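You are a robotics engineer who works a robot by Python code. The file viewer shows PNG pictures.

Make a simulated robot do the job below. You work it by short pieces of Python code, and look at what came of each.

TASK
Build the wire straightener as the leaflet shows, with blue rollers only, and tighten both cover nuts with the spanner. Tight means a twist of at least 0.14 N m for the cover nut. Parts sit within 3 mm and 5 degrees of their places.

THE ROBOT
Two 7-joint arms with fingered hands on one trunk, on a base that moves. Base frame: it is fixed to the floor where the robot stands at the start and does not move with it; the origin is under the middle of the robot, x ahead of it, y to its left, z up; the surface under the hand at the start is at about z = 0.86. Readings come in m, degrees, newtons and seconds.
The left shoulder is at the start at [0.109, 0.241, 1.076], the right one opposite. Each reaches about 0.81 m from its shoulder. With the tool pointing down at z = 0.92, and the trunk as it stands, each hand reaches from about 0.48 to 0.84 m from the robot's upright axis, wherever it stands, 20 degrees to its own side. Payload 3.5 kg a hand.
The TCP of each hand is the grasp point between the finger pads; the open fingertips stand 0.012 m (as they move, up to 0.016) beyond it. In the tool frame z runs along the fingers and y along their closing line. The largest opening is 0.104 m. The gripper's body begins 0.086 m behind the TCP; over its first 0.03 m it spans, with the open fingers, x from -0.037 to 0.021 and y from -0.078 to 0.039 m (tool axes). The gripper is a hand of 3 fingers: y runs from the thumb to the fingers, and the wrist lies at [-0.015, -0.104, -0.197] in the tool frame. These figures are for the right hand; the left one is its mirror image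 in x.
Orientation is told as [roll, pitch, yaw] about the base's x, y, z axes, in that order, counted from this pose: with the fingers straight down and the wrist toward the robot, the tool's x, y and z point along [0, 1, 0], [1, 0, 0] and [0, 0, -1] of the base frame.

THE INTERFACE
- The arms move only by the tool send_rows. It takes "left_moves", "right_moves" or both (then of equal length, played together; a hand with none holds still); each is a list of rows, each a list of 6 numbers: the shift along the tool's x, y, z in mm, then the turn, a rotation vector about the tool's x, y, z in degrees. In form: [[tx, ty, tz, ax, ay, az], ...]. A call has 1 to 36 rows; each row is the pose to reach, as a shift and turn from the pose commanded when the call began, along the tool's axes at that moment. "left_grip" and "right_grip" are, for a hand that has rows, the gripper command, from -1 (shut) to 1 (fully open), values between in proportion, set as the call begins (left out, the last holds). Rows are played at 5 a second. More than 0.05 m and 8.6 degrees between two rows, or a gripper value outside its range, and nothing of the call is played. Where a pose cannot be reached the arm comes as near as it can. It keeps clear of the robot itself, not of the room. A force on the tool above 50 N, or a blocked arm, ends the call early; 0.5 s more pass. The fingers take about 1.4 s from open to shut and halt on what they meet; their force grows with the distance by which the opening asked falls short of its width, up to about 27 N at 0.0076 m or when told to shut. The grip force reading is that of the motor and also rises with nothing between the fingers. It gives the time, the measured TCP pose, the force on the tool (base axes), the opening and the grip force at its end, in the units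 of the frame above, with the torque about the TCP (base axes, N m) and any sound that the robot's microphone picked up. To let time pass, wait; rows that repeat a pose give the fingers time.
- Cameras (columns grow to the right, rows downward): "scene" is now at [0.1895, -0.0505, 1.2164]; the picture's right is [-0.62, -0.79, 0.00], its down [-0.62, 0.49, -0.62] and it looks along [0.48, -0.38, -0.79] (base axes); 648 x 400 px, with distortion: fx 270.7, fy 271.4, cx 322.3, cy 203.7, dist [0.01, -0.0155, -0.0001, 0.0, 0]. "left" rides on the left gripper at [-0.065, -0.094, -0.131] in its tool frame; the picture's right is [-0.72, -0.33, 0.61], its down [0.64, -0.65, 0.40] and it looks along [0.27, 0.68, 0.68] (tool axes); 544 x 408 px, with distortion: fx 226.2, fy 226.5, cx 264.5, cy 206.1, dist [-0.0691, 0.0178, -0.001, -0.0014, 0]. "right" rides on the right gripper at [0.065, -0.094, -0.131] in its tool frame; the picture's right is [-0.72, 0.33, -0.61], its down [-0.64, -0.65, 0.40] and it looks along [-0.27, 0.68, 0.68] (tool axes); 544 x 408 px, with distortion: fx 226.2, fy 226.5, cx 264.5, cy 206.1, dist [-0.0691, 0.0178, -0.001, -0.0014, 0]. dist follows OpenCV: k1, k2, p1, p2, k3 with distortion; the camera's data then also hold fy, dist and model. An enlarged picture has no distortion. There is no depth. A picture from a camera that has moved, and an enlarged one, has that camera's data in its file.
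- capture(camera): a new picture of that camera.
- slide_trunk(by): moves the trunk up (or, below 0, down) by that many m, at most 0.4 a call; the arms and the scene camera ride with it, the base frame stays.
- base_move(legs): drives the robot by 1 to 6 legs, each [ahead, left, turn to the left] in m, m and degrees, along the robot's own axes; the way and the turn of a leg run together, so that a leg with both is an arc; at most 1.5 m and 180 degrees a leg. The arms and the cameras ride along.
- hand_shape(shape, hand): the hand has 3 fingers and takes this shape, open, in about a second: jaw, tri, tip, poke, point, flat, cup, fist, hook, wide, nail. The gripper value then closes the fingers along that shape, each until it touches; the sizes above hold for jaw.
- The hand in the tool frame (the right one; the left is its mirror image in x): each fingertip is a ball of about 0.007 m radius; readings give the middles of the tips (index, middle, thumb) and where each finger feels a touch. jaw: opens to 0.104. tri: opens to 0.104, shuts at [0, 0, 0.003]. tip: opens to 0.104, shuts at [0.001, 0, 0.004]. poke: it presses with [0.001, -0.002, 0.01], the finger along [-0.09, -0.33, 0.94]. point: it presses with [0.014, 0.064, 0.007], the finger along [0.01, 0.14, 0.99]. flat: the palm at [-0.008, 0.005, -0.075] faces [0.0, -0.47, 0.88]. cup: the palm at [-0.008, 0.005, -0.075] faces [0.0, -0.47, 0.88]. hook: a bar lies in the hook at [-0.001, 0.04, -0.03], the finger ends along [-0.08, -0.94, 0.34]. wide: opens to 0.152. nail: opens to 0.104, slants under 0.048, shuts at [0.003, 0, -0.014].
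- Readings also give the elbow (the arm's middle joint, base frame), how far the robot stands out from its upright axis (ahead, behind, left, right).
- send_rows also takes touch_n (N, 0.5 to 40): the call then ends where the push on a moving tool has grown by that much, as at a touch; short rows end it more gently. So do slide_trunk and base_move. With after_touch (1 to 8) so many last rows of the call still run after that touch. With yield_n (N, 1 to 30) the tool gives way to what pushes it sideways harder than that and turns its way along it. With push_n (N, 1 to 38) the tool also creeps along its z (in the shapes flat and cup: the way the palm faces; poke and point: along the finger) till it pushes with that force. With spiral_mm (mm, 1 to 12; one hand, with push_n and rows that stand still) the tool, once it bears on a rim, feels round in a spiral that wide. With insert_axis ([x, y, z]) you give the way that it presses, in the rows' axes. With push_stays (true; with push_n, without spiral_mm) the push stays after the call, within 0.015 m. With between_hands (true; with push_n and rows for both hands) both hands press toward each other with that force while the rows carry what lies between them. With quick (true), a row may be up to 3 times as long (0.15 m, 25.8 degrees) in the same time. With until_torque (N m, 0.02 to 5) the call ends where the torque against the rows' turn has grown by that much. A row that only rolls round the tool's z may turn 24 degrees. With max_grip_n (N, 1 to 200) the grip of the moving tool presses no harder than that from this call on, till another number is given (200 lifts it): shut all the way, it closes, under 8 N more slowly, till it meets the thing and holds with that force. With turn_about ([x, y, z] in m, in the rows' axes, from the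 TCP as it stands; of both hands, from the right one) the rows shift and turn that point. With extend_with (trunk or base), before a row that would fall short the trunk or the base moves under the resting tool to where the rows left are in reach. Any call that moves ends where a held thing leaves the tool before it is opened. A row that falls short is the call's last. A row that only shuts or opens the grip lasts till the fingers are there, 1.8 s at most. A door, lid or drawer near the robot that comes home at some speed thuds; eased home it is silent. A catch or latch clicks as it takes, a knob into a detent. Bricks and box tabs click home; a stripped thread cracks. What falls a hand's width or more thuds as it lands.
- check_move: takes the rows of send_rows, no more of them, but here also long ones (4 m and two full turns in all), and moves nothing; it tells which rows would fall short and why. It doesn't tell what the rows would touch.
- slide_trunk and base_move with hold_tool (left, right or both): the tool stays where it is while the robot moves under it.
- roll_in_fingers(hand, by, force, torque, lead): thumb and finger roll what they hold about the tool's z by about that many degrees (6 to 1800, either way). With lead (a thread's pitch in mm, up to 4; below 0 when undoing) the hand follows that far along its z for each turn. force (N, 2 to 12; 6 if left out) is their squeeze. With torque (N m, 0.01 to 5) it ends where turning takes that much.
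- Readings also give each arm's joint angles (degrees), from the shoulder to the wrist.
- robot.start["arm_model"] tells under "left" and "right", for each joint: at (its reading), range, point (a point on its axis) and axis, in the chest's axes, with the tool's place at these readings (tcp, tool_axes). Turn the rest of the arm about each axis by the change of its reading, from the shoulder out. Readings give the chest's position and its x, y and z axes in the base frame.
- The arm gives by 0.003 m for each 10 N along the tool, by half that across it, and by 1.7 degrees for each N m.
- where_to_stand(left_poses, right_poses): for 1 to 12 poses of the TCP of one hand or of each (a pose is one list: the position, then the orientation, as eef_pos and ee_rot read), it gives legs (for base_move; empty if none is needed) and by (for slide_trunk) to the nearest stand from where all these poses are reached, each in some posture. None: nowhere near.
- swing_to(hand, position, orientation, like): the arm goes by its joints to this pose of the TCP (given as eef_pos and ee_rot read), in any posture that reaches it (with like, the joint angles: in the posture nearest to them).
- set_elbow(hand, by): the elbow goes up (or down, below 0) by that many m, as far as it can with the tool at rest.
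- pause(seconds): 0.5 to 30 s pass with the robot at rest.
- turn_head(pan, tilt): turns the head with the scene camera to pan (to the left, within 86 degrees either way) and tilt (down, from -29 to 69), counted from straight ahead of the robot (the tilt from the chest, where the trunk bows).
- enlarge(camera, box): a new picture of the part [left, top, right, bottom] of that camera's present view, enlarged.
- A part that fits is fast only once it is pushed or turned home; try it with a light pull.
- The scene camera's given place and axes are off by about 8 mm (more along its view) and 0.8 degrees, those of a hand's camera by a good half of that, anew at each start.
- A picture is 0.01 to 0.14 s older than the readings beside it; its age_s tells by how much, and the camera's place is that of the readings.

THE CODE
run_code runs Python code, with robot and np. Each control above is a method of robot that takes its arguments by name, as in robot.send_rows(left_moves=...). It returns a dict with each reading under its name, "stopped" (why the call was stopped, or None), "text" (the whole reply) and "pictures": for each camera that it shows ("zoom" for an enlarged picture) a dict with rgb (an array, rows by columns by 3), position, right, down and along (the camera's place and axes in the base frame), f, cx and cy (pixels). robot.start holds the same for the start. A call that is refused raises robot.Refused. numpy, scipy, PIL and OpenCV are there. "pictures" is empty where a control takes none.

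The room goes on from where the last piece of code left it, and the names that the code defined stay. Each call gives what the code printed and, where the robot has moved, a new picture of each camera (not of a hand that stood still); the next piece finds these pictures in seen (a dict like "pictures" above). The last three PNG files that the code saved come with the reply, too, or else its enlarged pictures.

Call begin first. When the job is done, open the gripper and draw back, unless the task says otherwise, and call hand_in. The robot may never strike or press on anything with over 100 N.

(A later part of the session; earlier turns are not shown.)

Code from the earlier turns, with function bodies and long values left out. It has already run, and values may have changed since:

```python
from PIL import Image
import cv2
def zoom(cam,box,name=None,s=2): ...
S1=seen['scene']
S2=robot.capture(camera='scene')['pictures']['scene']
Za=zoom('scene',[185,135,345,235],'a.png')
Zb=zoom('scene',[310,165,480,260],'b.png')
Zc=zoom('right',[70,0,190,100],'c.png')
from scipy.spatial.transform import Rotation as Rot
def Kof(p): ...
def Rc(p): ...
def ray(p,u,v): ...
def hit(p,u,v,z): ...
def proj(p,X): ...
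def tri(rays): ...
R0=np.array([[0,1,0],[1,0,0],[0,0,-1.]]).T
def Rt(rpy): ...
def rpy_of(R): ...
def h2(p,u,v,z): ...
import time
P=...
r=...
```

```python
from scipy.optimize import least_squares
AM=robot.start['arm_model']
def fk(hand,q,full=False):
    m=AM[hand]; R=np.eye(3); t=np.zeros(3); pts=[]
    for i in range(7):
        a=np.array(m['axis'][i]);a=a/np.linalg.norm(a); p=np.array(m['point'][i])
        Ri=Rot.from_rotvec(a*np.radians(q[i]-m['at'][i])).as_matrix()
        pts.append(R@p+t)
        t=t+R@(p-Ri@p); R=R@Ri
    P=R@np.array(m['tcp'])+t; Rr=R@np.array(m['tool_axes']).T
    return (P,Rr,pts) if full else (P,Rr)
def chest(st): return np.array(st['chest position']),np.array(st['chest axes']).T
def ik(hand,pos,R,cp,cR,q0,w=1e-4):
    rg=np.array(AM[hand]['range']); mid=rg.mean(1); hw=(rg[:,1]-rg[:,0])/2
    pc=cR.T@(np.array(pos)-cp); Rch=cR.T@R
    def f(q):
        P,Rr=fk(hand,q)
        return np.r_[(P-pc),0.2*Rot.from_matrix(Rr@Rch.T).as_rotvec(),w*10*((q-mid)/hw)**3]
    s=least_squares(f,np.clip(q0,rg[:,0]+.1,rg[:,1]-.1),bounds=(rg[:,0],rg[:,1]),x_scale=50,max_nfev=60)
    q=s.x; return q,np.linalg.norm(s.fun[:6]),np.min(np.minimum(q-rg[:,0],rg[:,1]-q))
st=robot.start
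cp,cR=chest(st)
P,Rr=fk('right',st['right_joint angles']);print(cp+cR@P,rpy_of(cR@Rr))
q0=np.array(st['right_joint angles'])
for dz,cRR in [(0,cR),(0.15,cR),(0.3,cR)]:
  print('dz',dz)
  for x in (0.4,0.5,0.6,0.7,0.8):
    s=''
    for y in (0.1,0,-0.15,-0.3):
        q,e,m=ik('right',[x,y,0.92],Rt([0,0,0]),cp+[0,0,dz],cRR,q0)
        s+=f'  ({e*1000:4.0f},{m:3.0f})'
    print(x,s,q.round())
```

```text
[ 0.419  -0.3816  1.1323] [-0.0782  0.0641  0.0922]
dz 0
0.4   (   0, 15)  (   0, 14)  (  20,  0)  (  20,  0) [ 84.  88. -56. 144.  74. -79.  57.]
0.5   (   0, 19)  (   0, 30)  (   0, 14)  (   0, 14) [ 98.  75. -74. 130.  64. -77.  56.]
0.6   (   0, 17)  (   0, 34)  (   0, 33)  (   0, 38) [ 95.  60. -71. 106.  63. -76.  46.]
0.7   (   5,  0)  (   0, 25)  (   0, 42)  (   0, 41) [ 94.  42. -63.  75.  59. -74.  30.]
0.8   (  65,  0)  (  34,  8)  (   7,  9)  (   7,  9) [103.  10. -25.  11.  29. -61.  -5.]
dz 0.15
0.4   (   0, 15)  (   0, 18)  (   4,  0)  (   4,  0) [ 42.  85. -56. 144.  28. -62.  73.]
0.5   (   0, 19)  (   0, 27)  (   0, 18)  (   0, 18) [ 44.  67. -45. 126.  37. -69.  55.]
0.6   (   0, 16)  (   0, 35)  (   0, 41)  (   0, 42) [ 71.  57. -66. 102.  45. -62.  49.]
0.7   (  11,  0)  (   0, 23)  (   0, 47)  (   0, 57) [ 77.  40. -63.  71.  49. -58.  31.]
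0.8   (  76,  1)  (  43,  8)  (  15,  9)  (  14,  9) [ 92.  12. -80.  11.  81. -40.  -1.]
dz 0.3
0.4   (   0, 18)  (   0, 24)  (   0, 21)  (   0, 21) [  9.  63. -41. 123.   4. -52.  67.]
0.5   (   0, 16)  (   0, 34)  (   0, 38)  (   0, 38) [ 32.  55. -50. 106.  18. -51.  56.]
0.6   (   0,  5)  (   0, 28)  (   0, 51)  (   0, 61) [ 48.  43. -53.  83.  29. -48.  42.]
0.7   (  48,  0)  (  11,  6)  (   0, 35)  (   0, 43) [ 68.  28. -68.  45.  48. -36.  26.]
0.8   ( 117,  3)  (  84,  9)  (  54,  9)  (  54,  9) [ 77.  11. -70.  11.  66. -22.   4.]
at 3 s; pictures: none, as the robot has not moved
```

```python
ST=dict(robot.start)
def upd(r):
    global ST
    for k,v in r.items():
        if k not in('pictures',): ST[k]=v
    return r
def pose(h='right'): return np.array(ST[h+'_eef_pos'],float),Rt(ST[h+'_ee_rot'])
def show(h='right'):
    print(f"t={ST['time']} pos",ST[h+'_eef_pos'],'rot',ST[h+'_ee_rot'],'F',ST[h+'_ft_force'],'T',ST[h+'_wrist_torque'],'w',ST[h+'_width'],'g',ST[h+'_gripper_force'],'q',np.round(ST[h+'_joint angles']),'stop',ST.get('stopped'))
def rows_to(h,wps,step=0.03,astep=6,hold=0):
    p0,Rr0=pose(h); rows=[]; pp,RR=p0,Rr0
    for pos,R in wps:
        pos=pp if pos is None else np.array(pos,float)
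        R=RR if R is None else (Rt(R) if np.ndim(R)==1 else R)
        rv=Rot.from_matrix(RR.T@R).as_rotvec()
        n=max(1,int(np.ceil(max(np.linalg.norm(pos-pp)/step,np.degrees(np.linalg.norm(rv))/astep)-1e-9)))
        for i in range(1,n+1):
            p=pp+(pos-pp)*i/n; Ri=RR@Rot.from_rotvec(rv*i/n).as_matrix()
            rows.append([float(x) for x in np.r_[1000*Rr0.T@(p-p0),np.degrees(Rot.from_matrix(Rr0.T@Ri).as_rotvec())]])
        pp,RR=pos,R
    return rows+[rows[-1]]*hold
def path(wps,h='right',step=0.03,astep=6,hold=0,grip=None,quiet=False,**kw):
    rows=rows_to(h,wps,step,astep,hold)
    assert len(rows)<=36,len(rows)
    a={h+'_moves':rows}
    if grip is not None: a[h+'_grip']=float(grip)
    r=upd(robot.send_rows(**a,**kw))
    if not quiet or r['stopped']: show(h)
    return r
def go(pos=None,R=None,**kw): return path([(pos,R)],**kw)
def rel(d,h='right',**kw): return go(pose(h)[0]+np.array(d,float),None,h=h,**kw)
def chk(wps,h='right'):
    r=robot.check_move(**{h+'_moves':rows_to(h,wps,0.05,8)}); print(r['text']); return r
r=upd(robot.slide_trunk(by=0.12)); print(r['text'])
r=upd(robot.base_move(legs=[[-0.12,0,0]])); print(r['text'])
p,_=pose('left')
chk([([0.30,0.42,1.25],[0,0,0])],'left')
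```

```text
time: 5.1
left_eef_pos: [0.4609, -0.0516, 1.4365]
left_ee_rot: [0.1, -3.0, 0.2]
left_ft_force: [0.1, 0.0, -0.5]
left_wrist_torque: [0.05, 0.0, 0.01]
left_width: 0.1037
left_gripper_force: 0.0
left_shape: jaw
left_fingertips: [[-0.0058, 0.058, 0.0027], [0.0109, 0.0586, 0.0041], [0.0002, -0.0594, 0.0026]]
left_joint angles: [147.5, -23.3, -40.9, 17.0, 48.0, -111.0, 36.4]
left_elbow: [0.2243, 0.1043, 1.4183]
right_eef_pos: [0.4192, -0.382, 1.2506]
right_ee_rot: [0.1, 0.1, -0.1]
right_ft_force: [-0.6, -0.1, 0.1]
right_wrist_torque: [-0.02, 0.02, 0.02]
right_width: 0.1034
right_gripper_force: 0.0
right_shape: jaw
right_fingertips: [[0.0066, 0.0577, 0.0038], [-0.0108, 0.0594, 0.0035], [-0.0004, -0.0596, 0.0017]]
right_joint angles: [95.6, 66.5, -31.5, 108.7, 82.5, -115.1, 33.0]
right_elbow: [0.1995, -0.5108, 1.2206]
trunk travel left (down, up): [-0.295, 0.459]
robot x, y, heading: [0.0008, 0.0053, -0.1]
stands out: [0.535, 0.24, 0.31, 0.585]
chest position: [0.0486, -0.0005, 1.2018]
chest axes: [[0.9913, 0.0, -0.1314], [0.0, 1.0, 0.0], [0.1314, 0.0, 0.9913]]
head pan, tilt: [-39.9, 42.1]
the left hand was carried 0.03 m aside
time: 6.9
left_eef_pos: [0.3424, -0.052, 1.4364]
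left_ee_rot: [0.1, -3.0, 0.3]
left_ft_force: [-0.4, 0.4, 0.1]
left_wrist_torque: [0.0, 0.0, 0.03]
left_width: 0.1037
left_gripper_force: 0.0
left_shape: jaw
left_fingertips: [[-0.0058, 0.058, 0.0027], [0.0109, 0.0586, 0.0041], [0.0002, -0.0594, 0.0026]]
left_joint angles: [147.5, -23.3, -40.9, 17.2, 48.0, -111.1, 36.6]
left_elbow: [0.1034, 0.1044, 1.4199]
right_eef_pos: [0.3025, -0.3811, 1.2514]
right_ee_rot: [0.0, 0.0, -0.1]
right_ft_force: [0.1, 0.2, 0.8]
right_wrist_torque: [0.02, -0.01, -0.01]
right_width: 0.1034
right_gripper_force: 0.1
right_shape: jaw
right_fingertips: [[0.0066, 0.0577, 0.0038], [-0.0108, 0.0594, 0.0035], [-0.0004, -0.0596, 0.0017]]
right_joint angles: [95.7, 66.4, -31.5, 108.7, 82.4, -115.2, 33.0]
right_elbow: [0.0824, -0.5081, 1.219]
trunk travel left (down, up): [-0.296, 0.458]
robot x, y, heading: [-0.1189, -0.0015, 0.2]
stands out: [0.534, 0.24, 0.31, 0.585]
chest position: [-0.071, -0.0007, 1.2021]
chest axes: [[0.9913, 0.0, -0.1314], [0.0, 1.0, 0.0], [0.1314, 0.0, 0.9913]]
head pan, tilt: [-39.9, 42.1]
every row is in reach
left fingertips at the last pose, as now bent (base frame): [[0.358, 0.414, 1.248], [0.359, 0.431, 1.247], [0.241, 0.42, 1.248]]
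at 7 s; pictures: scene, right, left
```

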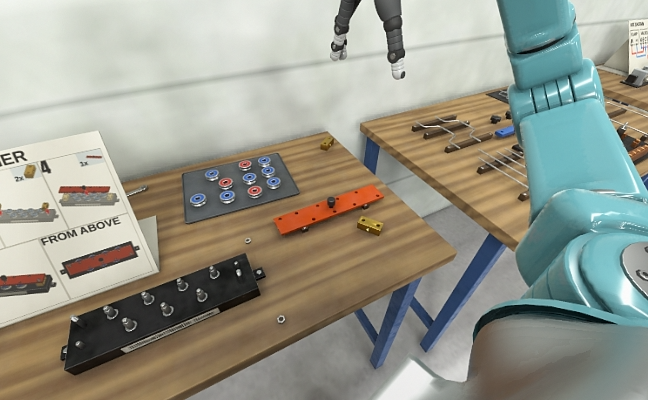

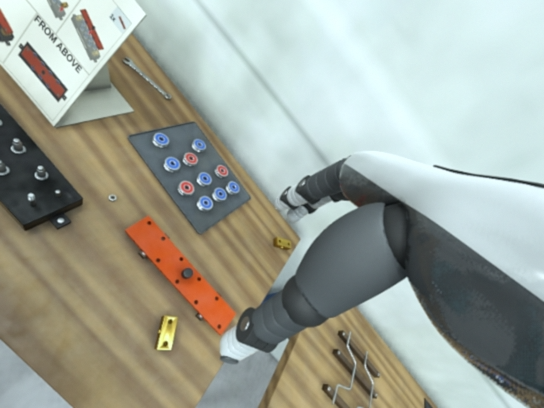

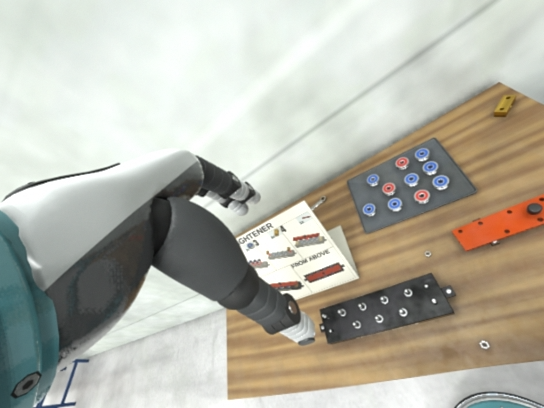

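```python
go([0.28,0.42,1.20],[0,0,0],h='left',step=0.04)
upd(robot.turn_head(pan=0,tilt=50))
chk([([0.36,-0.12,1.05],[0,0,-13])])
```

```text
t=10.5 pos [0.2806, 0.4201, 1.2002] rot [-0.1, -0.2, -0.1] F [-0.7, 0.2, 0.3] T [-0.02, 0.01, -0.03] w 0.1037 g 0.1 q [129.  87. -81. 115.  92. -94.  28.] stop None
every row is in reach
right fingertips at the last pose, as now bent (base frame): [[0.419, -0.127, 1.048], [0.416, -0.143, 1.047], [0.303, -0.106, 1.05]]
at 12 s; pictures: scene, left
```

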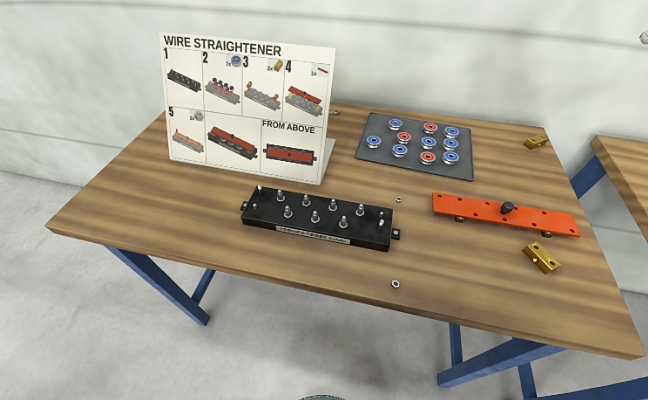

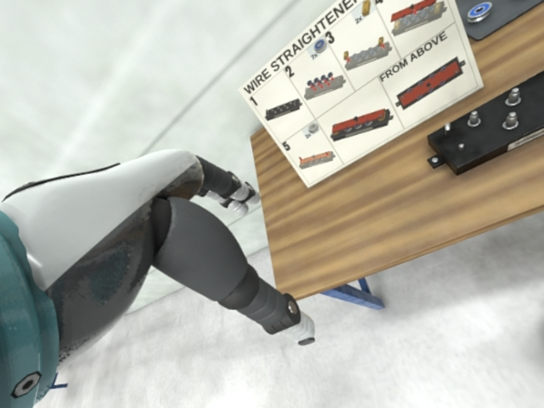

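```python
def cap(cam): return robot.capture(camera=cam)['pictures'][cam]
def save(p,name,s=2):
    im=Image.fromarray(p['rgb'] if isinstance(p,dict) else p); im.resize((int(im.width*s),int(im.height*s)),Image.BICUBIC).save(name)
S3=cap('scene')
t0=time.time()
Z3=zoom('scene',[235,160,405,265],'a.png');print(time.time()-t0)
go([0.42,-0.06,1.05],[0,0,-13],step=0.04)
upd(robot.hand_shape(shape='tri',hand='right'));print(ST['right_fingertips'])
H=cap('right');save(H,'b.png')
```

```text
1.00895357131958
t=14.6 pos [0.42, -0.059, 1.0514] rot [0.1, 0.2, -13.3] F [0.5, 0.0, -0.1] T [-0.01, 0.02, 0.01] w 0.1036 g 0.1 q [  96.   20.  -79.  100.   53. -101.   87.] stop None
[[0.008, 0.0581, 0.0024], [-0.0085, 0.0589, 0.0042], [-0.0004, -0.0596, 0.0017]]
at 15 s; pictures: scene, right, a.png, b.png
```

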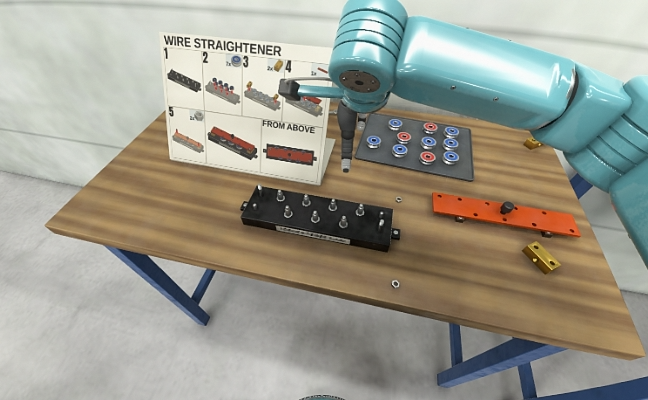

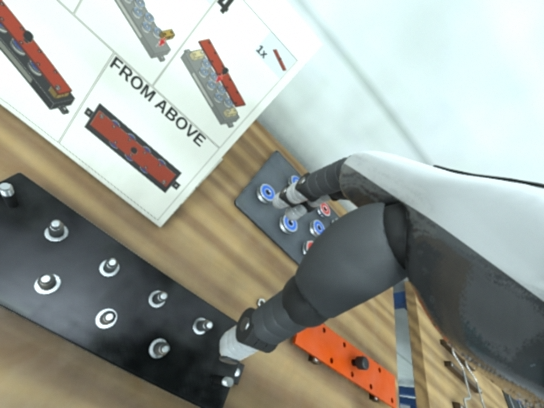

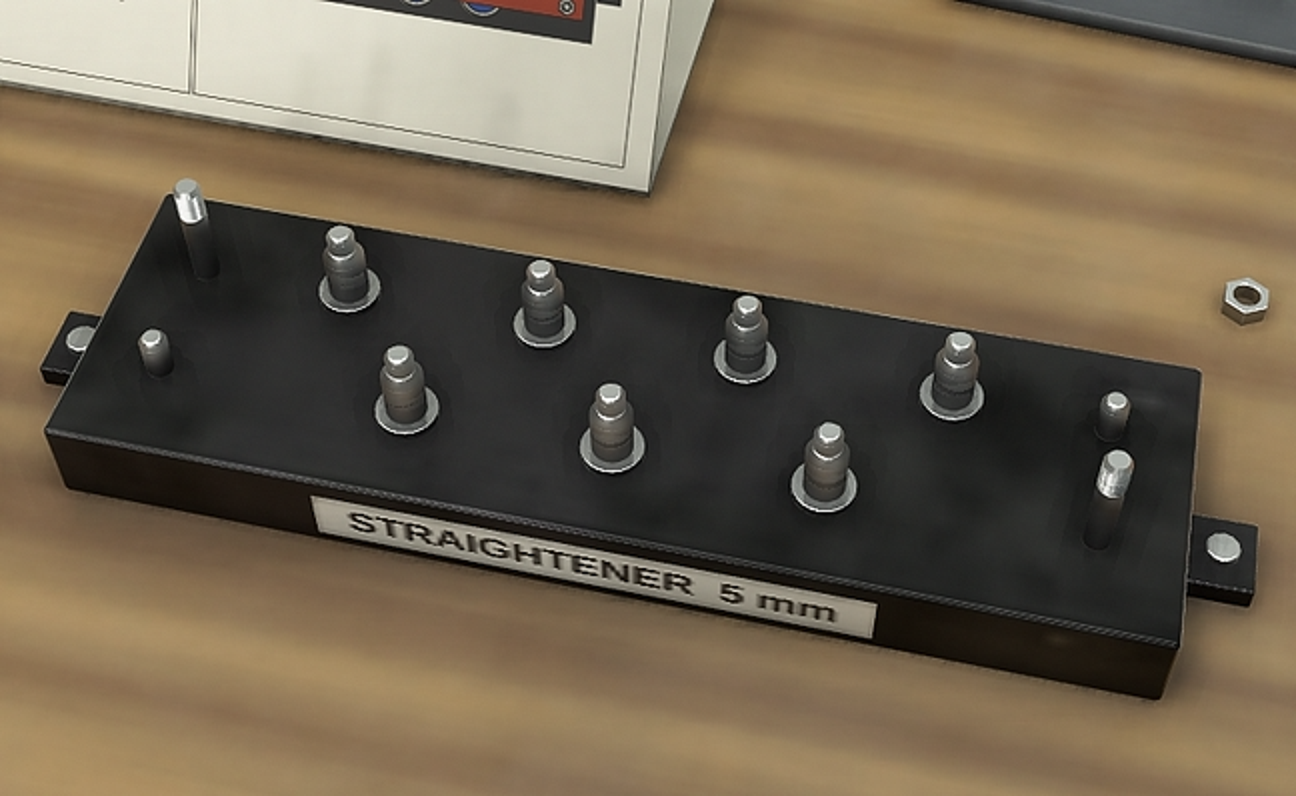

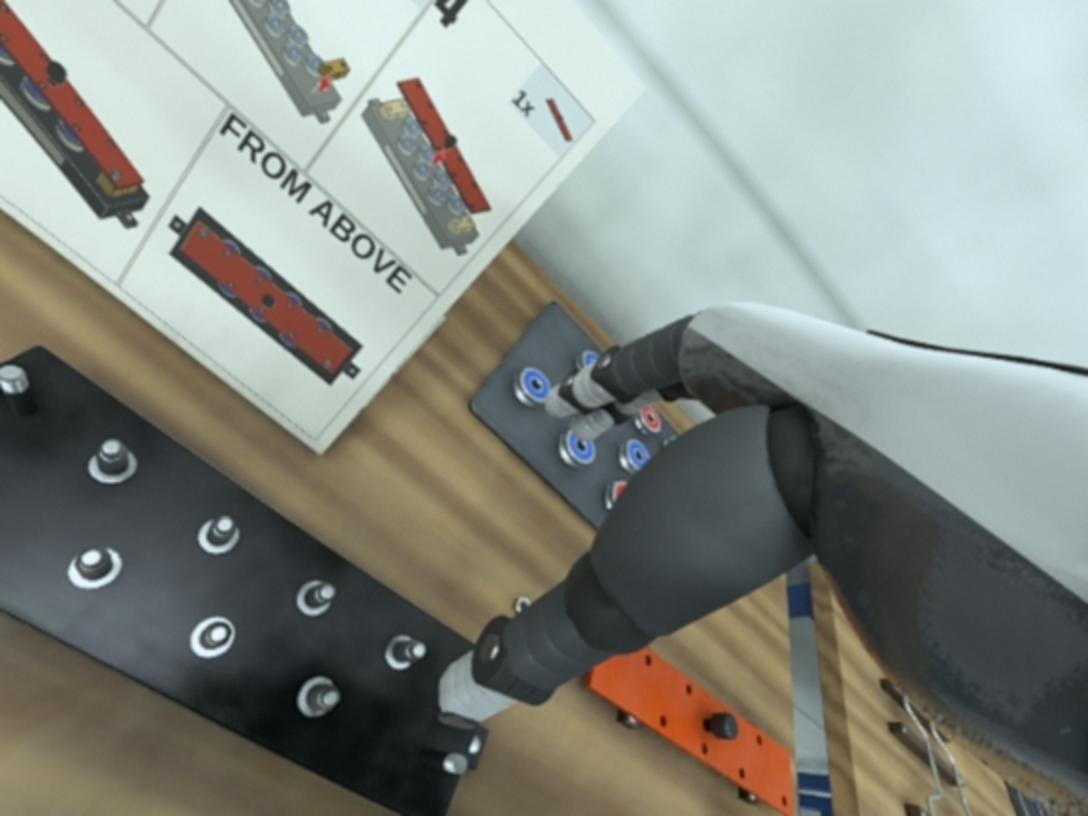

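```python
def r2(p,u,v): return ray(p,(u+.5)/2-.5,(v+.5)/2-.5)
obs={'F0':((340,233),(112,447)),'F1':((540,268),(224,525)),'F2':((747,303),(326,593)),'F3':((960,341),(417,650)),
'N0':((398,354),(91,558)),'N1':((610,392),(218,634)),'N2':((828,432),(332,697)),'SL':((187,187),(10,375)),'SR':((1118,459),(454,763)),'DR':((1115,400),(474,745))}
FE={}
for k,(a,b) in obs.items():
    X,e=tri([r2(Z3,*a),r2(H,*b)]);FE[k]=X;print(k,X,np.round(e,4))
FE['DL']=h2(Z3,152,337,FE['DR'][2])
SZ={'scene':(648,400),'right':(544,408),'left':(544,408)}
def zat(cam,X,P=None,mag=6,name=None,s=2):
    if P is None: P=cap(cam)
    u,v=proj(P,X); W,Hh=SZ[cam]; w,h=W/mag/2,Hh/mag/2
    u=np.clip(u,w,W-w);v=np.clip(v,h,Hh-h)
    return zoom(cam,[float(u-w),float(v-h),float(u+w),float(v+h)],name,s)
def crop(p,X,half=60,s=3):
    u,v=proj(p,X)
    M=np.array([[s,0,half*s-u*s],[0,s,half*s-v*s]],float)
    return cv2.warpAffine(p['rgb'],M,(2*half*s,2*half*s),flags=cv2.INTER_CUBIC)
def mosaic(ims,n=4):
    ims=list(ims)
    while len(ims)%n: ims.append(np.zeros_like(ims[0]))
    return np.vstack([np.hstack(ims[i:i+n]) for i in range(0,len(ims),n)])
t0=time.time()
ims=[]
for k in ['F0','F1','F2','F3','N0','N1','N2','SR']:
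    z=zat('right',FE[k],H); ims.append(crop(z,FE[k],80,2))
print(time.time()-t0,{k:v for k,v in z.items() if k!='rgb'},z['rgb'].shape)
save(mosaic(ims),'a.png',1)
```

```text
F0 [0.4214 0.0864 0.928 ] [0.0027 0.0027]
F1 [0.4055 0.0298 0.9324] [0.0033 0.0033]
F2 [ 0.3904 -0.0254  0.9366] [0.0035 0.0035]
F3 [ 0.3771 -0.0798  0.938 ] [0.0037 0.0037]
N0 [0.3762 0.0664 0.9308] [0.0027 0.0027]
N1 [0.3619 0.0103 0.934 ] [0.0033 0.0033]
N2 [ 0.3486 -0.0451  0.9362] [0.0042 0.0042]
SL [0.4311 0.1293 0.9357] [0.0021 0.0021]
SR [ 0.3327 -0.112   0.946 ] [0.0026 0.0026]
DR [ 0.3411 -0.1112  0.9598] [0.0039 0.0039]
5.556162118911743 {'position': array([0.3455, 0.0263, 1.1819]), 'right': array([ 0.155 , -0.7756,  0.612 ]), 'down': array([-0.7835, -0.4738, -0.4022]), 'along': array([ 0.6019, -0.4171, -0.6811]), 'f': 1215.4, 'cx': 500.0, 'cy': -736.7, 'age_s': 0.042} (410, 544, 3)
at 15 s; pictures: a.png
```

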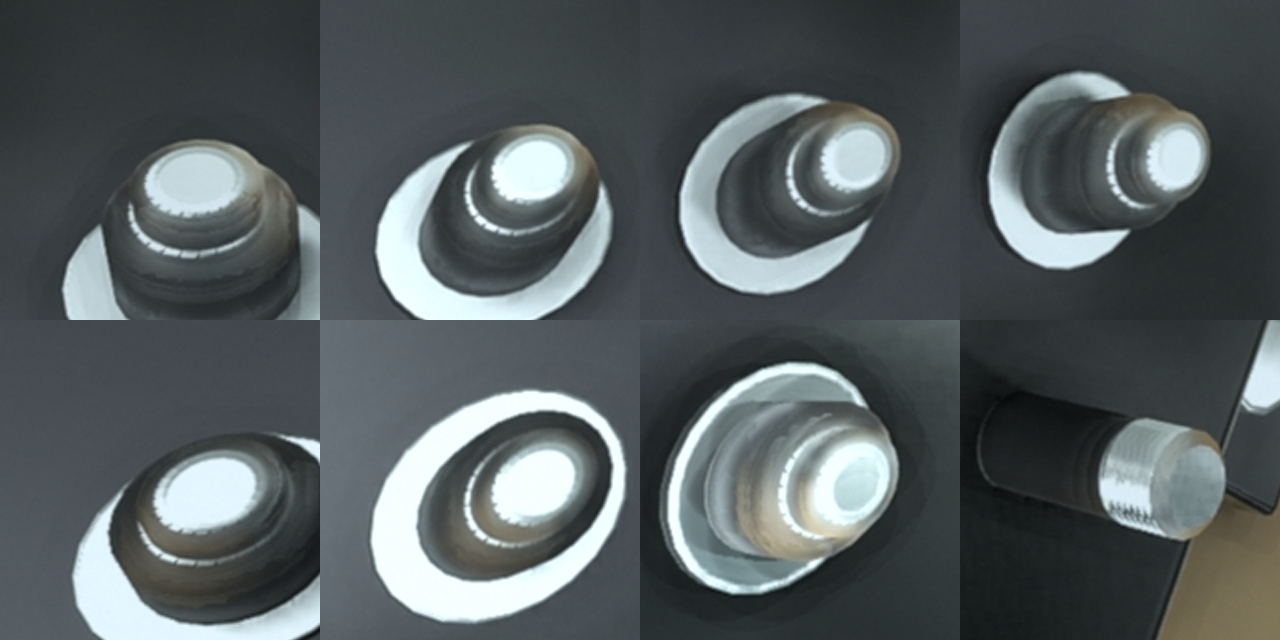

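```python
from scipy.ndimage import map_coordinates,gaussian_filter
def ortho(p,X,half=0.03,res=0.0001,yaw=0):
    n=int(round(half/res)); g=(np.arange(2*n)-n+.5)*res
    c,s=np.cos(np.radians(yaw)),np.sin(np.radians(yaw))
    A,B=np.meshgrid(-g,-g,indexing='ij')   # up = +x(yawed), left = +y
    Pw=np.stack([X[0]+c*A-s*B,X[1]+s*A+c*B,np.full_like(A,X[2])],-1).reshape(-1,3)
    uv=projf(p,Pw).reshape(2*n,2*n,2).astype(np.float32)
    return cv2.remap(p['rgb'],uv[...,0],uv[...,1],cv2.INTER_CUBIC)
def projf(p,X):
    if 'dist' in p: return proj(p,X)
    c=(np.asarray(X)-np.array(p['position']))@Rc(p)
    return np.stack([p['f']*c[...,0]/c[...,2]+p['cx'],p['f']*c[...,1]/c[...,2]+p['cy']],-1)
def chan(p,kind):
    a=p['rgb'].astype(float)
    if kind=='blue': return a[...,2]-a[...,0]
    if kind=='red': return a[...,0]-a[...,2]
    return a.mean(-1)
def circ_ls(P):
    A=np.c_[2*P,np.ones(len(P))]; s=np.linalg.lstsq(A,(P**2).sum(1),rcond=None)[0]
    return s[:2],np.sqrt(max(s[2]+s[:2]@s[:2],0))
rng=np.random.default_rng(0)
def fitc(p,X,r,kind,pol=-1,search=0.004,tol=0.00025,rtol=0.12,it=2,thr=0.25):
    I=gaussian_filter(chan(p,kind),0.8); X=np.array(X,float); r0=r
    for j in range(it):
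        th=np.linspace(0,2*np.pi,120,endpoint=False); rr=np.arange(max(r-search,0.0003),r+search,0.00005)
        Pw=np.stack([X[0]+np.cos(th)[:,None]*rr,X[1]+np.sin(th)[:,None]*rr,np.full((len(th),len(rr)),X[2])],-1)
        uv=projf(p,Pw.reshape(-1,3)).reshape(len(th),len(rr),2)
        V=map_coordinates(I,[uv[...,1],uv[...,0]],order=1,mode='nearest')
        G=pol*np.gradient(gaussian_filter(V,(0,2)),axis=1)
        k=G.argmax(1); g=G.max(1); ok=(g>thr*np.percentile(g,80))&(k>0)&(k<len(rr)-1)
        Q=Pw[np.arange(len(th)),k,:2][ok]-X[:2]
        if len(Q)<15: return None
        best=None
        for _ in range(300):
            c,ra=circ_ls(Q[rng.choice(len(Q),3,replace=False)])
            if abs(ra/r0-1)>rtol: continue
            m=np.abs(np.linalg.norm(Q-c,axis=1)-ra)<tol
            if best is None or m.sum()>best.sum(): best=m
        if best is None or best.sum()<12: return None
        for _ in range(3):
            c,ra=circ_ls(Q[best]); e=np.linalg.norm(Q-c,axis=1)-ra; best=np.abs(e)<tol
            if best.sum()<8: return None
        X[:2]+=c; r=ra; search=min(search,0.001)
    return dict(X=X,r=r,n=best.sum()/120,e=e[best].std(),uv=projf(p,X))
def blob(p,X,kind,rad=0.03):
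    I=chan(p,kind); m=(I>45).astype(np.uint8)
    n,lab,stt,cen=cv2.connectedComponentsWithStats(m)
    uv=projf(p,X); best=None
    for i in range(1,n):
        if stt[i,4]<150: continue
        Y=hit(p,*cen[i],X[2]); d=np.linalg.norm(Y-X)
        if d<rad and (best is None or d<best[0]): best=(d,Y)
    return None if best is None else best[1]
RN=['B0','B1','B2','B3','B4','B5','B6','R0','R1','R2']
for k,uv in zip(RN,[(222,481),(528,449),(352,230),(741,264),(995,307),(923,199),(869,103),(500,316),(814,399),(680,138)]): FE[k]=h2(Za,*uv,0.878)
kindof=lambda k:'blue' if k[0]=='B' else 'red'
for k in RN:
    Y=blob(Za,FE[k],kindof(k)); f=fitc(Za,Y,0.014,kindof(k),rtol=0.3); print(k,f)
go([0.50,-0.27,1.05],[0,0,-13])
H=cap('right');save(H,'b.png')
```

```text
B0 {'X': array([ 0.6578, -0.1545,  0.878 ]), 'r': np.float64(0.015762866878555364), 'n': np.float64(0.9083333333333333), 'e': np.float64(0.00010873595006998766), 'uv': array([110.3111, 240.3484])}
B1 {'X': array([ 0.6198, -0.2203,  0.878 ]), 'r': np.float64(0.01577299407536674), 'n': np.float64(0.9333333333333333), 'e': np.float64(0.00010987500207373462), 'uv': array([263.6227, 223.8591])}
B2 {'X': array([ 0.7422, -0.2297,  0.878 ]), 'r': np.float64(0.015822602475824427), 'n': np.float64(0.775), 'e': np.float64(0.00013567228774316744), 'uv': array([175.2473, 114.7736])}
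B3 {'X': array([ 0.6545, -0.3071,  0.878 ]), 'r': np.float64(0.01581375856768824), 'n': np.float64(0.8583333333333333), 'e': np.float64(0.00013052359725191598), 'uv': array([369.8609, 132.1328])}
B4 {'X': array([ 0.5918, -0.3502,  0.878 ]), 'r': np.float64(0.015872443112240175), 'n': np.float64(0.875), 'e': np.float64(0.00011836532382451528), 'uv': array([496.9069, 153.2255])}
B5 {'X': array([ 0.6487, -0.3671,  0.878 ]), 'r': np.float64(0.015901085493978874), 'n': np.float64(0.8166666666666667), 'e': np.float64(0.00012781976345468702), 'uv': array([460.7442,  99.2672])}
B6 {'X': array([ 0.7042, -0.387 ,  0.878 ]), 'r': np.float64(0.015941496109843648), 'n': np.float64(0.675), 'e': np.float64(0.00012829225670974226), 'uv': array([433.9969,  51.1137])}
R0 {'X': array([ 0.6765, -0.2424,  0.878 ]), 'r': np.float64(0.015808213203578704), 'n': np.float64(0.8083333333333333), 'e': np.float64(0.00011674095210490865), 'uv': array([249.1587, 157.6349])}
R1 {'X': array([ 0.5898, -0.288 ,  0.878 ]), 'r': np.float64(0.015782351531038352), 'n': np.float64(0.9083333333333333), 'e': np.float64(0.00012431293681602705), 'uv': array([406.0521, 199.2938])}
R2 {'X': array([ 0.7241, -0.3298,  0.878 ]), 'r': np.float64(0.015903924733255508), 'n': np.float64(0.7583333333333333), 'e': np.float64(0.00012403261685939537), 'uv': array([339.4409,  69.0185])}
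t=17.5 pos [0.5018, -0.2702, 1.0501] rot [0.2, 0.2, -13.0] F [-0.9, 0.0, 0.2] T [0.04, 0.02, 0.0] w 0.1023 g 0.1 q [ 93.  44. -74.  90.  56. -82.  56.] stop None
at 17 s; pictures: scene, right, b.png
```

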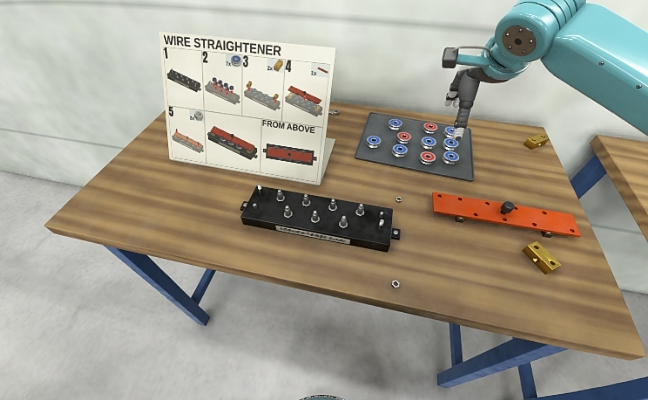

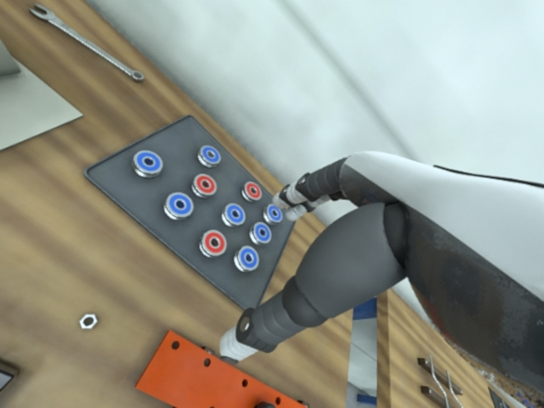

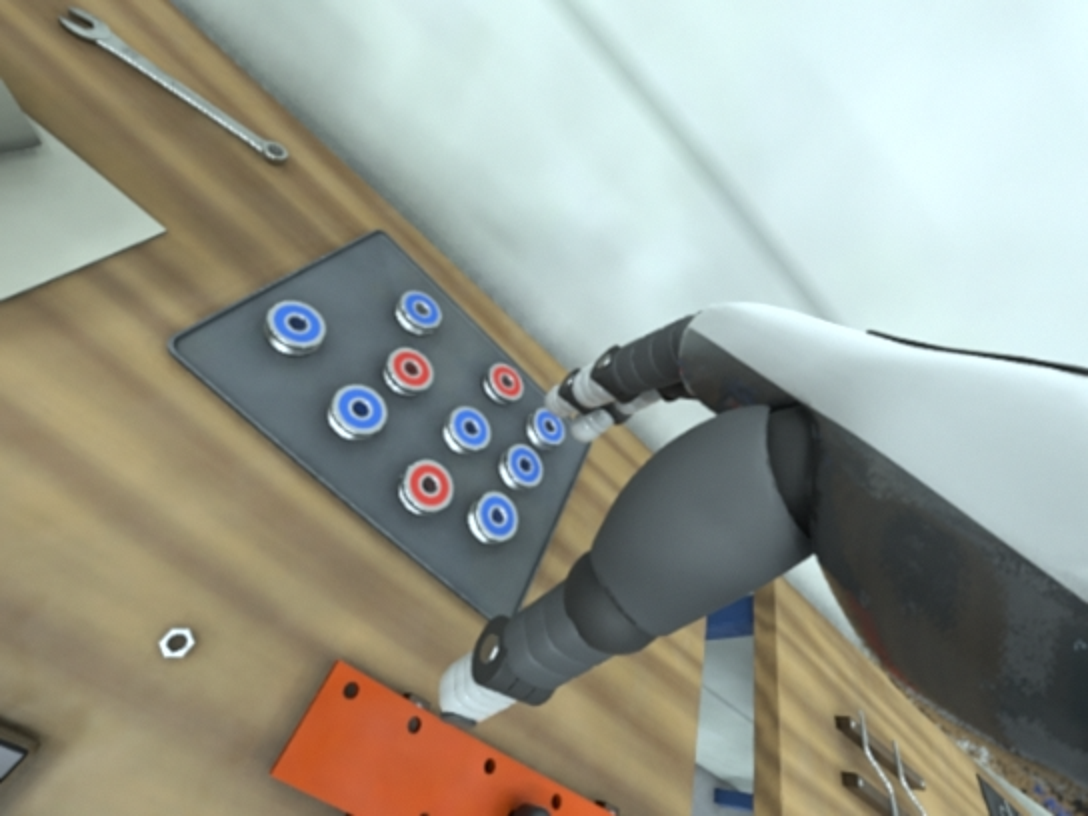

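```python
OBS=[];VIEWS=[]
def inview(P,X,cam,m=25):
    c=(np.array(X)-P['position'])@Rc(P)
    if c[2]<0.03 or np.hypot(c[0],c[1])/c[2]>1.6: return False
    u,v=proj(P,X);W,Hh=SZ[cam]; return m<u<W-m and m<v<Hh-m
def addview(cam,P):
    VIEWS.append(dict(cam=cam,pos=np.array(P['position']),R=Rc(P),t=ST['time']));return len(VIEWS)-1
def addobs(vi,k,z,uv):
    OBS.append((vi,k,(uv[0]-z['cx'])/z['f'],(uv[1]-z['cy'])/z['f']))
def obs_rollers(cam,names=RN):
    P=cap(cam); vi=addview(cam,P); got=[]
    for k in names:
        if not inview(P,FE[k],cam): continue
        z=zat(cam,FE[k],P,mag=5)
        Y=blob(z,FE[k],kindof(k),0.022)
        if Y is None: continue
        f=fitc(z,Y,0.0156,kindof(k),rtol=0.08,tol=0.0003)
        if f and f['n']>0.75: addobs(vi,k,z,f['uv']); got.append(k)
    print(cam,vi,got)
obs_rollers('right')
obs_rollers('scene')
cal=[([0.56,-0.33,1.0],[0,0,-13]),([0.58,-0.36,1.0],[0,0,20]),([0.55,-0.40,1.02],[0,0,45]),([0.56,-0.28,1.03],[0,0,-45]),([0.58,-0.3,1.04],[0,15,-13]),([0.55,-0.30,1.0],[0,-20,-13]),([0.56,-0.3,1.0],[20,0,-13]),([0.52,-0.34,1.0],[-20,0,-13])]
cp,cR=chest(ST)
for p,e in cal:
    q,er,m=ik('right',p,Rt(e),cp,cR,np.array(ST['right_joint angles']));print(p,e,round(er*1000),round(m),q.round())
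```

```text
right 0 ['B0', 'B1', 'B2', 'B3', 'B4', 'B5', 'B6', 'R0', 'R1', 'R2']
scene 1 ['B0', 'B1', 'B2', 'B3', 'B4', 'B5', 'R0', 'R1', 'R2']
[0.56, -0.33, 1.0] [0, 0, -13] 0 47 [ 88.  41. -74.  68.  56. -68.  42.]
[0.58, -0.36, 1.0] [0, 0, 20] 0 38 [ 87.  34. -59.  40.  77. -64. -21.]
[0.55, -0.4, 1.02] [0, 0, 45] 6 9 [ 98.  30. -75.  11. 108. -76. -67.]
[0.56, -0.28, 1.03] [0, 0, -45] 0 30 [101.  27. -92.  61.  57. -85.  81.]
[0.58, -0.3, 1.04] [0, 15, -13] 2 10 [102.  12. -75.  12.  71. -75.  13.]
[0.55, -0.3, 1.0] [0, -20, -13] 0 49 [ 74.  47. -65.  93.  26. -66.  62.]
[0.56, -0.3, 1.0] [20, 0, -13] 0 56 [ 80.  45. -63.  71.  65. -59.  43.]
[0.52, -0.34, 1.0] [-20, 0, -13] 0 34 [ 95.  41. -88.  80.  48. -81.  48.]
at 17 s; pictures: 069_zoom.png, 070_zoom.png, 071_zoom.png
```

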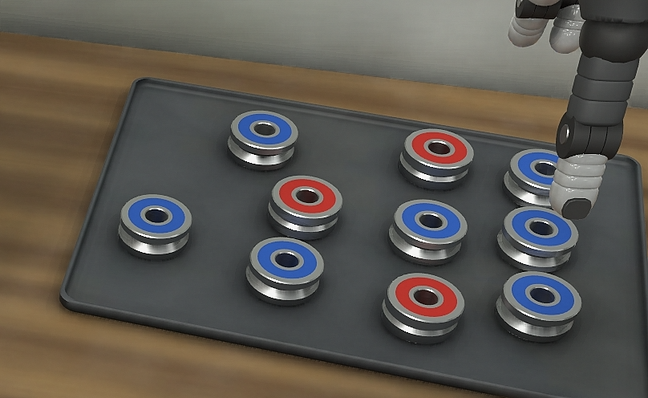

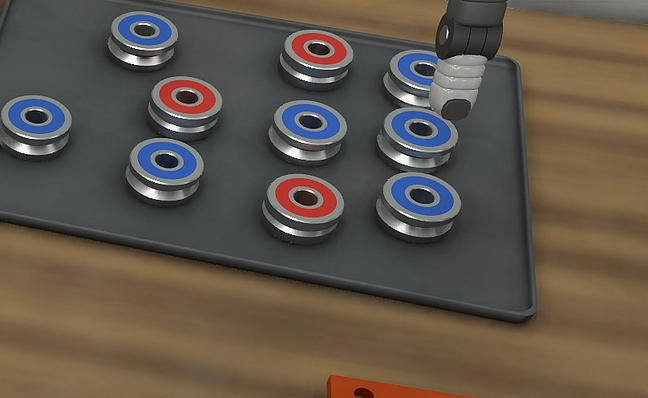

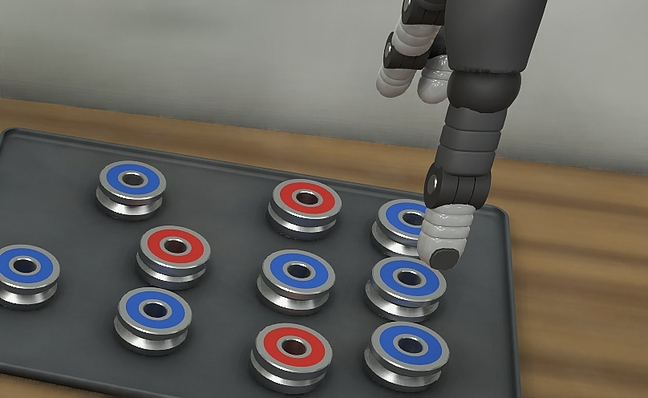

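```python
def tiny(): Image.fromarray(np.zeros((8,8,3),np.uint8)).save('t.png')
cal=[([0.56,-0.33,1.0],[0,0,-13]),([0.57,-0.36,0.99],[0,0,20]),([0.52,-0.40,1.01],[0,0,45]),([0.54,-0.31,1.03],[0,15,-13]),([0.56,-0.26,1.02],[0,0,-45]),([0.56,-0.30,1.0],[0,-20,-13]),([0.56,-0.3,1.0],[20,0,-13]),([0.52,-0.34,1.0],[-20,0,-13]),([0.58,-0.27,0.96],[0,0,-13])]
for p,e in cal:
    go(p,e,hold=2); obs_rollers('right')
tiny()
```

```text
t=18.7 pos [0.5597, -0.3306, 1.0003] rot [-0.5, -0.1, -13.1] F [-0.6, -0.8, 0.0] T [-0.03, 0.01, 0.0] w 0.1023 g 0.1 q [ 90.  41. -76.  69.  57. -68.  43.] stop None
right 2 ['B0', 'B1', 'B2', 'B3', 'B4', 'B5', 'B6', 'R0', 'R1', 'R2']
t=20.6 pos [0.5682, -0.3591, 0.9889] rot [0.3, -0.3, 20.4] F [0.8, -0.3, 0.1] T [0.03, 0.04, 0.02] w 0.1023 g 0.1 q [ 87.  40. -67.  48.  83. -60. -16.] stop None
right 3 ['B0', 'B1', 'B2', 'B3', 'B4', 'B5', 'B6', 'R0', 'R1', 'R2']
t=22.1 pos [0.5203, -0.4002, 1.0101] rot [-0.1, 0.0, 44.9] F [0.1, 1.3, 0.5] T [-0.02, 0.0, 0.03] w 0.1023 g 0.0 q [ 89.  43. -62.  40.  98. -75. -52.] stop None
right 4 ['B0', 'B1', 'B2', 'B3', 'B4', 'B5', 'B6', 'R0', 'R1']
t=24.6 pos [0.5401, -0.3111, 1.03] rot [-0.2, 15.1, -13.6] F [0.0, 0.0, 0.0] T [0.0, 0.0, -0.02] w 0.1023 g 0.2 q [ 98.  32. -78.  52.  70. -81.  33.] stop None
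right 5 ['B0', 'B1', 'B2', 'B3', 'B4', 'B5', 'R0', 'R1', 'R2']
t=26.2 pos [0.5584, -0.259, 1.0208] rot [0.1, 0.2, -44.8] F [-0.4, -0.6, 1.0] T [0.03, -0.01, -0.04] w 0.1023 g 0.1 q [ 97.  24. -85.  61.  51. -88.  81.] stop None
right 6 ['B0', 'B1', 'B2', 'B3', 'B4', 'B5', 'B6', 'R0', 'R1', 'R2']
t=28.2 pos [0.5622, -0.2985, 1.0012] rot [-0.1, -19.9, -12.6] F [-0.5, -0.1, -0.7] T [-0.01, -0.02, 0.02] w 0.1023 g 0.1 q [ 92.  47. -91.  90.  32. -58.  74.] stop None
right 7 ['B0', 'B1', 'B2', 'B3', 'B4', 'B5', 'B6', 'R0', 'R1', 'R2']
t=29.7 pos [0.5591, -0.3005, 0.9985] rot [19.9, 0.0, -13.1] F [-0.3, 0.6, -0.6] T [-0.01, -0.02, -0.01] w 0.1023 g 0.0 q [ 91.  47. -83.  72.  74. -51.  48.] stop None
right 8 ['B0', 'B1', 'B2', 'B3', 'B5', 'B6', 'R0', 'R1', 'R2']
t=31.6 pos [0.521, -0.3402, 1.0011] rot [-20.0, -0.3, -13.1] F [0.5, 0.7, 0.0] T [0.03, -0.03, 0.01] w 0.1023 g 0.0 q [101.  41. -97.  80.  52. -77.  52.] stop None
right 9 ['B0', 'B1', 'B2', 'B3', 'B4', 'B5', 'B6', 'R0', 'R1', 'R2']
t=33.1 pos [0.5782, -0.2699, 0.9588] rot [0.1, 0.2, -13.3] F [1.1, -0.2, -1.5] T [-0.01, 0.0, -0.02] w 0.1023 g 0.1 q [ 93.  32. -91.  62.  60. -60.  52.] stop None
right 10 ['B0', 'B1', 'B2', 'B3', 'B6', 'R0', 'R1']
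at 33 s; pictures: scene, right, t.png
```

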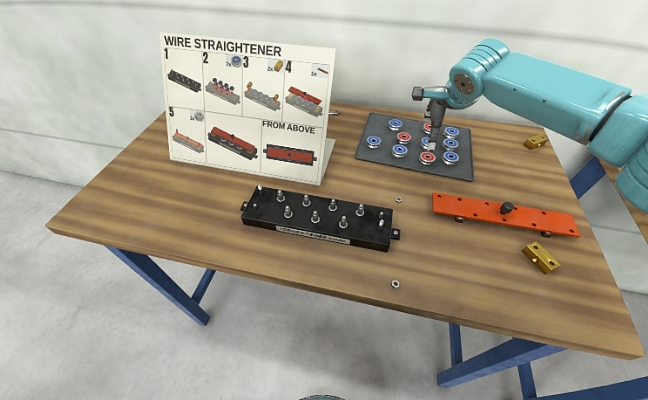

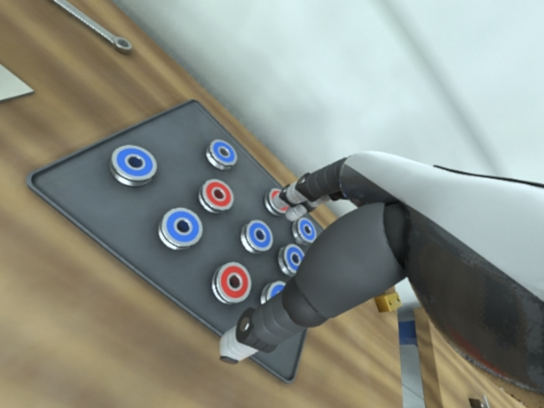

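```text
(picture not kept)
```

```python
CAL={'right':np.zeros(7),'scene':np.zeros(7),'left':np.zeros(7)}
def bundle(cams=('right',),sp=0.0004,sr=0.1,so=0.0003,fitf=False,verbose=True,names=None):
    ob=[o for o in OBS if VIEWS[o[0]]['cam'] in cams and (names is None or o[1] in names)]
    vs=sorted({o[0] for o in ob}); ks=sorted({o[1] for o in ob})
    vi=np.array([vs.index(o[0]) for o in ob]); ki=np.array([ks.index(o[1]) for o in ob]); xy=np.array([o[2:] for o in ob])
    ci=np.array([cams.index(VIEWS[v]['cam']) for v in vs])
    VP=np.array([VIEWS[v]['pos'] for v in vs]);VR=np.array([VIEWS[v]['R'] for v in vs])
    nc,nv=len(cams),len(vs)
    def un(x): return x[:7*nc].reshape(nc,7),x[7*nc:7*nc+6*nv].reshape(nv,6),x[7*nc+6*nv:].reshape(-1,3)
    X0=np.array([FE[k] for k in ks])
    def f(x):
        C,V,X=un(x)
        Rv=Rot.from_rotvec(V[:,3:]).as_matrix()@VR
        # view noise rotates about a point 0.17 m ahead of the camera (the TCP)
        piv=VR@np.array([0,0,0.17])
        P=VP+V[:,:3]+piv-np.einsum('nij,nj->ni',Rot.from_rotvec(V[:,3:]).as_matrix(),piv)+np.einsum('nij,nj->ni',Rv,C[ci,:3])
        R=Rv@Rot.from_rotvec(C[ci,3:6]).as_matrix()
        c=np.einsum('nji,nj->ni',R[vi],X[ki]-P[vi])
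        e=(c[:,:2]/c[:,2:]*(1+C[ci,6][vi,None])-xy)/so
        return np.r_[e.ravel(),(V[:,:3]/sp).ravel(),(V[:,3:]/np.radians(sr)).ravel(),(C[:,:3]/0.006).ravel(),(C[:,3:6]/0.012).ravel(),C[:,6]/(0.01 if fitf else 1e-6),((X-X0)/0.05).ravel()]
    x0=np.r_[np.zeros(7*nc+6*nv),X0.ravel()]
    s=least_squares(f,x0,x_scale=0.001,loss='soft_l1',f_scale=2)
    C,V,X=un(s.x); e=s.fun[:2*len(ob)].reshape(-1,2)*so
    sd=np.sqrt(np.diag(np.linalg.pinv(s.jac.T@s.jac))); Cs,Vs,Xs=un(sd)
    if verbose:
        for c,a,b in zip(cams,C,Cs): print(c,'t mm',a[:3]*1e3,'w deg',np.degrees(a[3:6]),'df',a[6],'\n  sd',b[:3]*1e3,np.degrees(b[3:6]),b[6])
        print('rms mrad',e.std()*1e3,'max',np.abs(e).max()*1e3,'view rms mm',V[:,:3].std(0)*1e3,'deg',np.degrees(V[:,3:].std(0)))
        for k,x,b in zip(ks,X,Xs): print(k,x,(b*1e3).round(2))
    return dict(C=dict(zip(cams,C)),V=dict(zip(vs,V)),X=dict(zip(ks,X)),e=e,ob=ob)
B=bundle(); B2=bundle(fitf=True)
for v,a in B['V'].items(): print(v,(a[:3]*1e3).round(2),np.degrees(a[3:]).round(2))
tiny()
```

```text
right t mm [-5.6342 -1.6986  7.0914] w deg [0.7807 0.0661 0.4418] df -3.856703910320776e-11 
  sd [0.752  0.6773 0.9312] [0.1102 0.1044 0.137 ] 9.999998092533325e-07
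rms mrad 0.05611699432806131 max 0.15925387947886283 view rms mm [0.476  0.4893 0.3279] deg [0.0628 0.0415 0.054 ]
B0 [ 0.6533 -0.1535  0.8799] [0.63 0.84 1.12]
B1 [ 0.6138 -0.2203  0.8801] [0.5  0.65 1.07]
B2 [ 0.7366 -0.2298  0.8801] [0.69 0.67 1.12]
B3 [ 0.6472 -0.3079  0.8805] [0.43 0.46 1.07]
B4 [ 0.5834 -0.3513  0.8807] [0.43 0.45 1.08]
B5 [ 0.6402 -0.3681  0.8806] [0.43 0.44 1.1 ]
B6 [ 0.6953 -0.3877  0.8807] [0.55 0.48 1.12]
R0 [ 0.6705 -0.2426  0.8802] [0.51 0.59 1.08]
R1 [ 0.5825 -0.2887  0.8804] [0.44 0.51 1.06]
R2 [ 0.7164 -0.3305  0.8804] [0.59 0.49 1.11]
right t mm [-5.628  -1.6925  7.1034] w deg [0.7818 0.0651 0.4409] df -9.831556846317097e-05 
  sd [0.759  0.6845 0.9518] [0.1114 0.1057 0.1377] 0.001596696045426418
rms mrad 0.056226206589553476 max 0.16046161762518774 view rms mm [0.4764 0.4882 0.3276] deg [0.0628 0.0415 0.0541]
B0 [ 0.6533 -0.1535  0.8799] [0.64 0.85 1.12]
B1 [ 0.6138 -0.2203  0.8801] [0.5  0.65 1.08]
B2 [ 0.7366 -0.2298  0.8801] [0.7  0.68 1.13]
B3 [ 0.6472 -0.3079  0.8804] [0.43 0.46 1.08]
B4 [ 0.5834 -0.3513  0.8807] [0.43 0.46 1.09]
B5 [ 0.6402 -0.3681  0.8806] [0.43 0.45 1.11]
B6 [ 0.6953 -0.3877  0.8807] [0.57 0.5  1.13]
R0 [ 0.6705 -0.2426  0.8802] [0.52 0.6  1.09]
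R1 [ 0.5825 -0.2887  0.8804] [0.45 0.51 1.07]
R2 [ 0.7164 -0.3305  0.8804] [0.62 0.49 1.13]
0 [-0.18  0.26 -0.13] [0.05 0.05 0.05]
2 [-0.25  0.15 -0.01] [ 0.07 -0.01 -0.03]
3 [ 0.37 -0.25  0.91] [-0.01 -0.05 -0.06]
4 [-0.3  -0.1   0.04] [ 0.01 -0.02 -0.07]
5 [-0.35  0.51 -0.03] [0.03 0.04 0.05]
6 [-0.09 -0.05 -0.05] [-0.09  0.08 -0.02]
7 [-0.72 -0.69  0.25] [ 0.05 -0.    0.08]
8 [ 1.    0.53 -0.3 ] [ 0.05  0.01 -0.05]
9 [ 0.29  0.3  -0.27] [-0.13 -0.05  0.08]
10 [ 0.47 -1.07 -0.11] [0.02 0.01 0.02]
at 33 s; pictures: t.png
```

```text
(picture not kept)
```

```python
CAL['right']=B['C']['right']
for k,x in B['X'].items(): FE[k]=x
def fix(p,cam):
    if p.get('fixed'): return p
    q=dict(p); R=Rc(p); C=CAL[cam]
    q['nom']=(np.array(p['position']),R)
    q['position']=np.array(p['position'])+R@C[:3]; R2=R@Rot.from_rotvec(C[3:6]).as_matrix()
    q['right'],q['down'],q['along']=R2.T; q['fixed']=True; return q
def cap(cam): return fix(robot.capture(camera=cam)['pictures'][cam],cam)
_zoom=zoom
def zoom(cam,box,name=None,s=2): return fix(_zoom(cam,box,name,s),cam)
def addview(cam,P):
    VIEWS.append(dict(cam=cam,pos=P['nom'][0],R=P['nom'][1],t=ST['time']));return len(VIEWS)-1
Bs=bundle(cams=('right','scene'),verbose=False);CAL['scene']=Bs['C']['scene'];print(CAL['scene'])
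path([([0.5,-0.25,1.03],[0,0,-13]),([0.40,-0.07,1.02],[0,0,-13])],hold=2)
H=cap('right');save(H,'b.png')
Z3f=fix(Z3,'scene')
for k,(a,b) in obs.items(): print(k,h2(Z3f,*a,0.925))
```

```text
[ 0.0038 -0.0032 -0.0138 -0.0114  0.0042  0.0029 -0.    ]
t=35.9 pos [0.4022, -0.0716, 1.02] rot [0.1, 0.0, -12.8] F [-0.1, -1.0, -0.2] T [0.02, -0.04, -0.01] w 0.1023 g 0.2 q [101.  24. -91. 107.  56. -93.  95.] stop None
F0 [0.4213 0.0852 0.925 ]
F1 [0.4079 0.0281 0.925 ]
F2 [ 0.3948 -0.0293  0.925 ]
F3 [ 0.381  -0.0866  0.925 ]
N0 [0.3772 0.0654 0.925 ]
N1 [0.364  0.0081 0.925 ]
N2 [ 0.3505 -0.0491  0.925 ]
SL [0.4394 0.131  0.925 ]
SR [ 0.3414 -0.1237  0.925 ]
DR [ 0.3606 -0.1258  0.925 ]
at 36 s; pictures: scene, right, b.png
```

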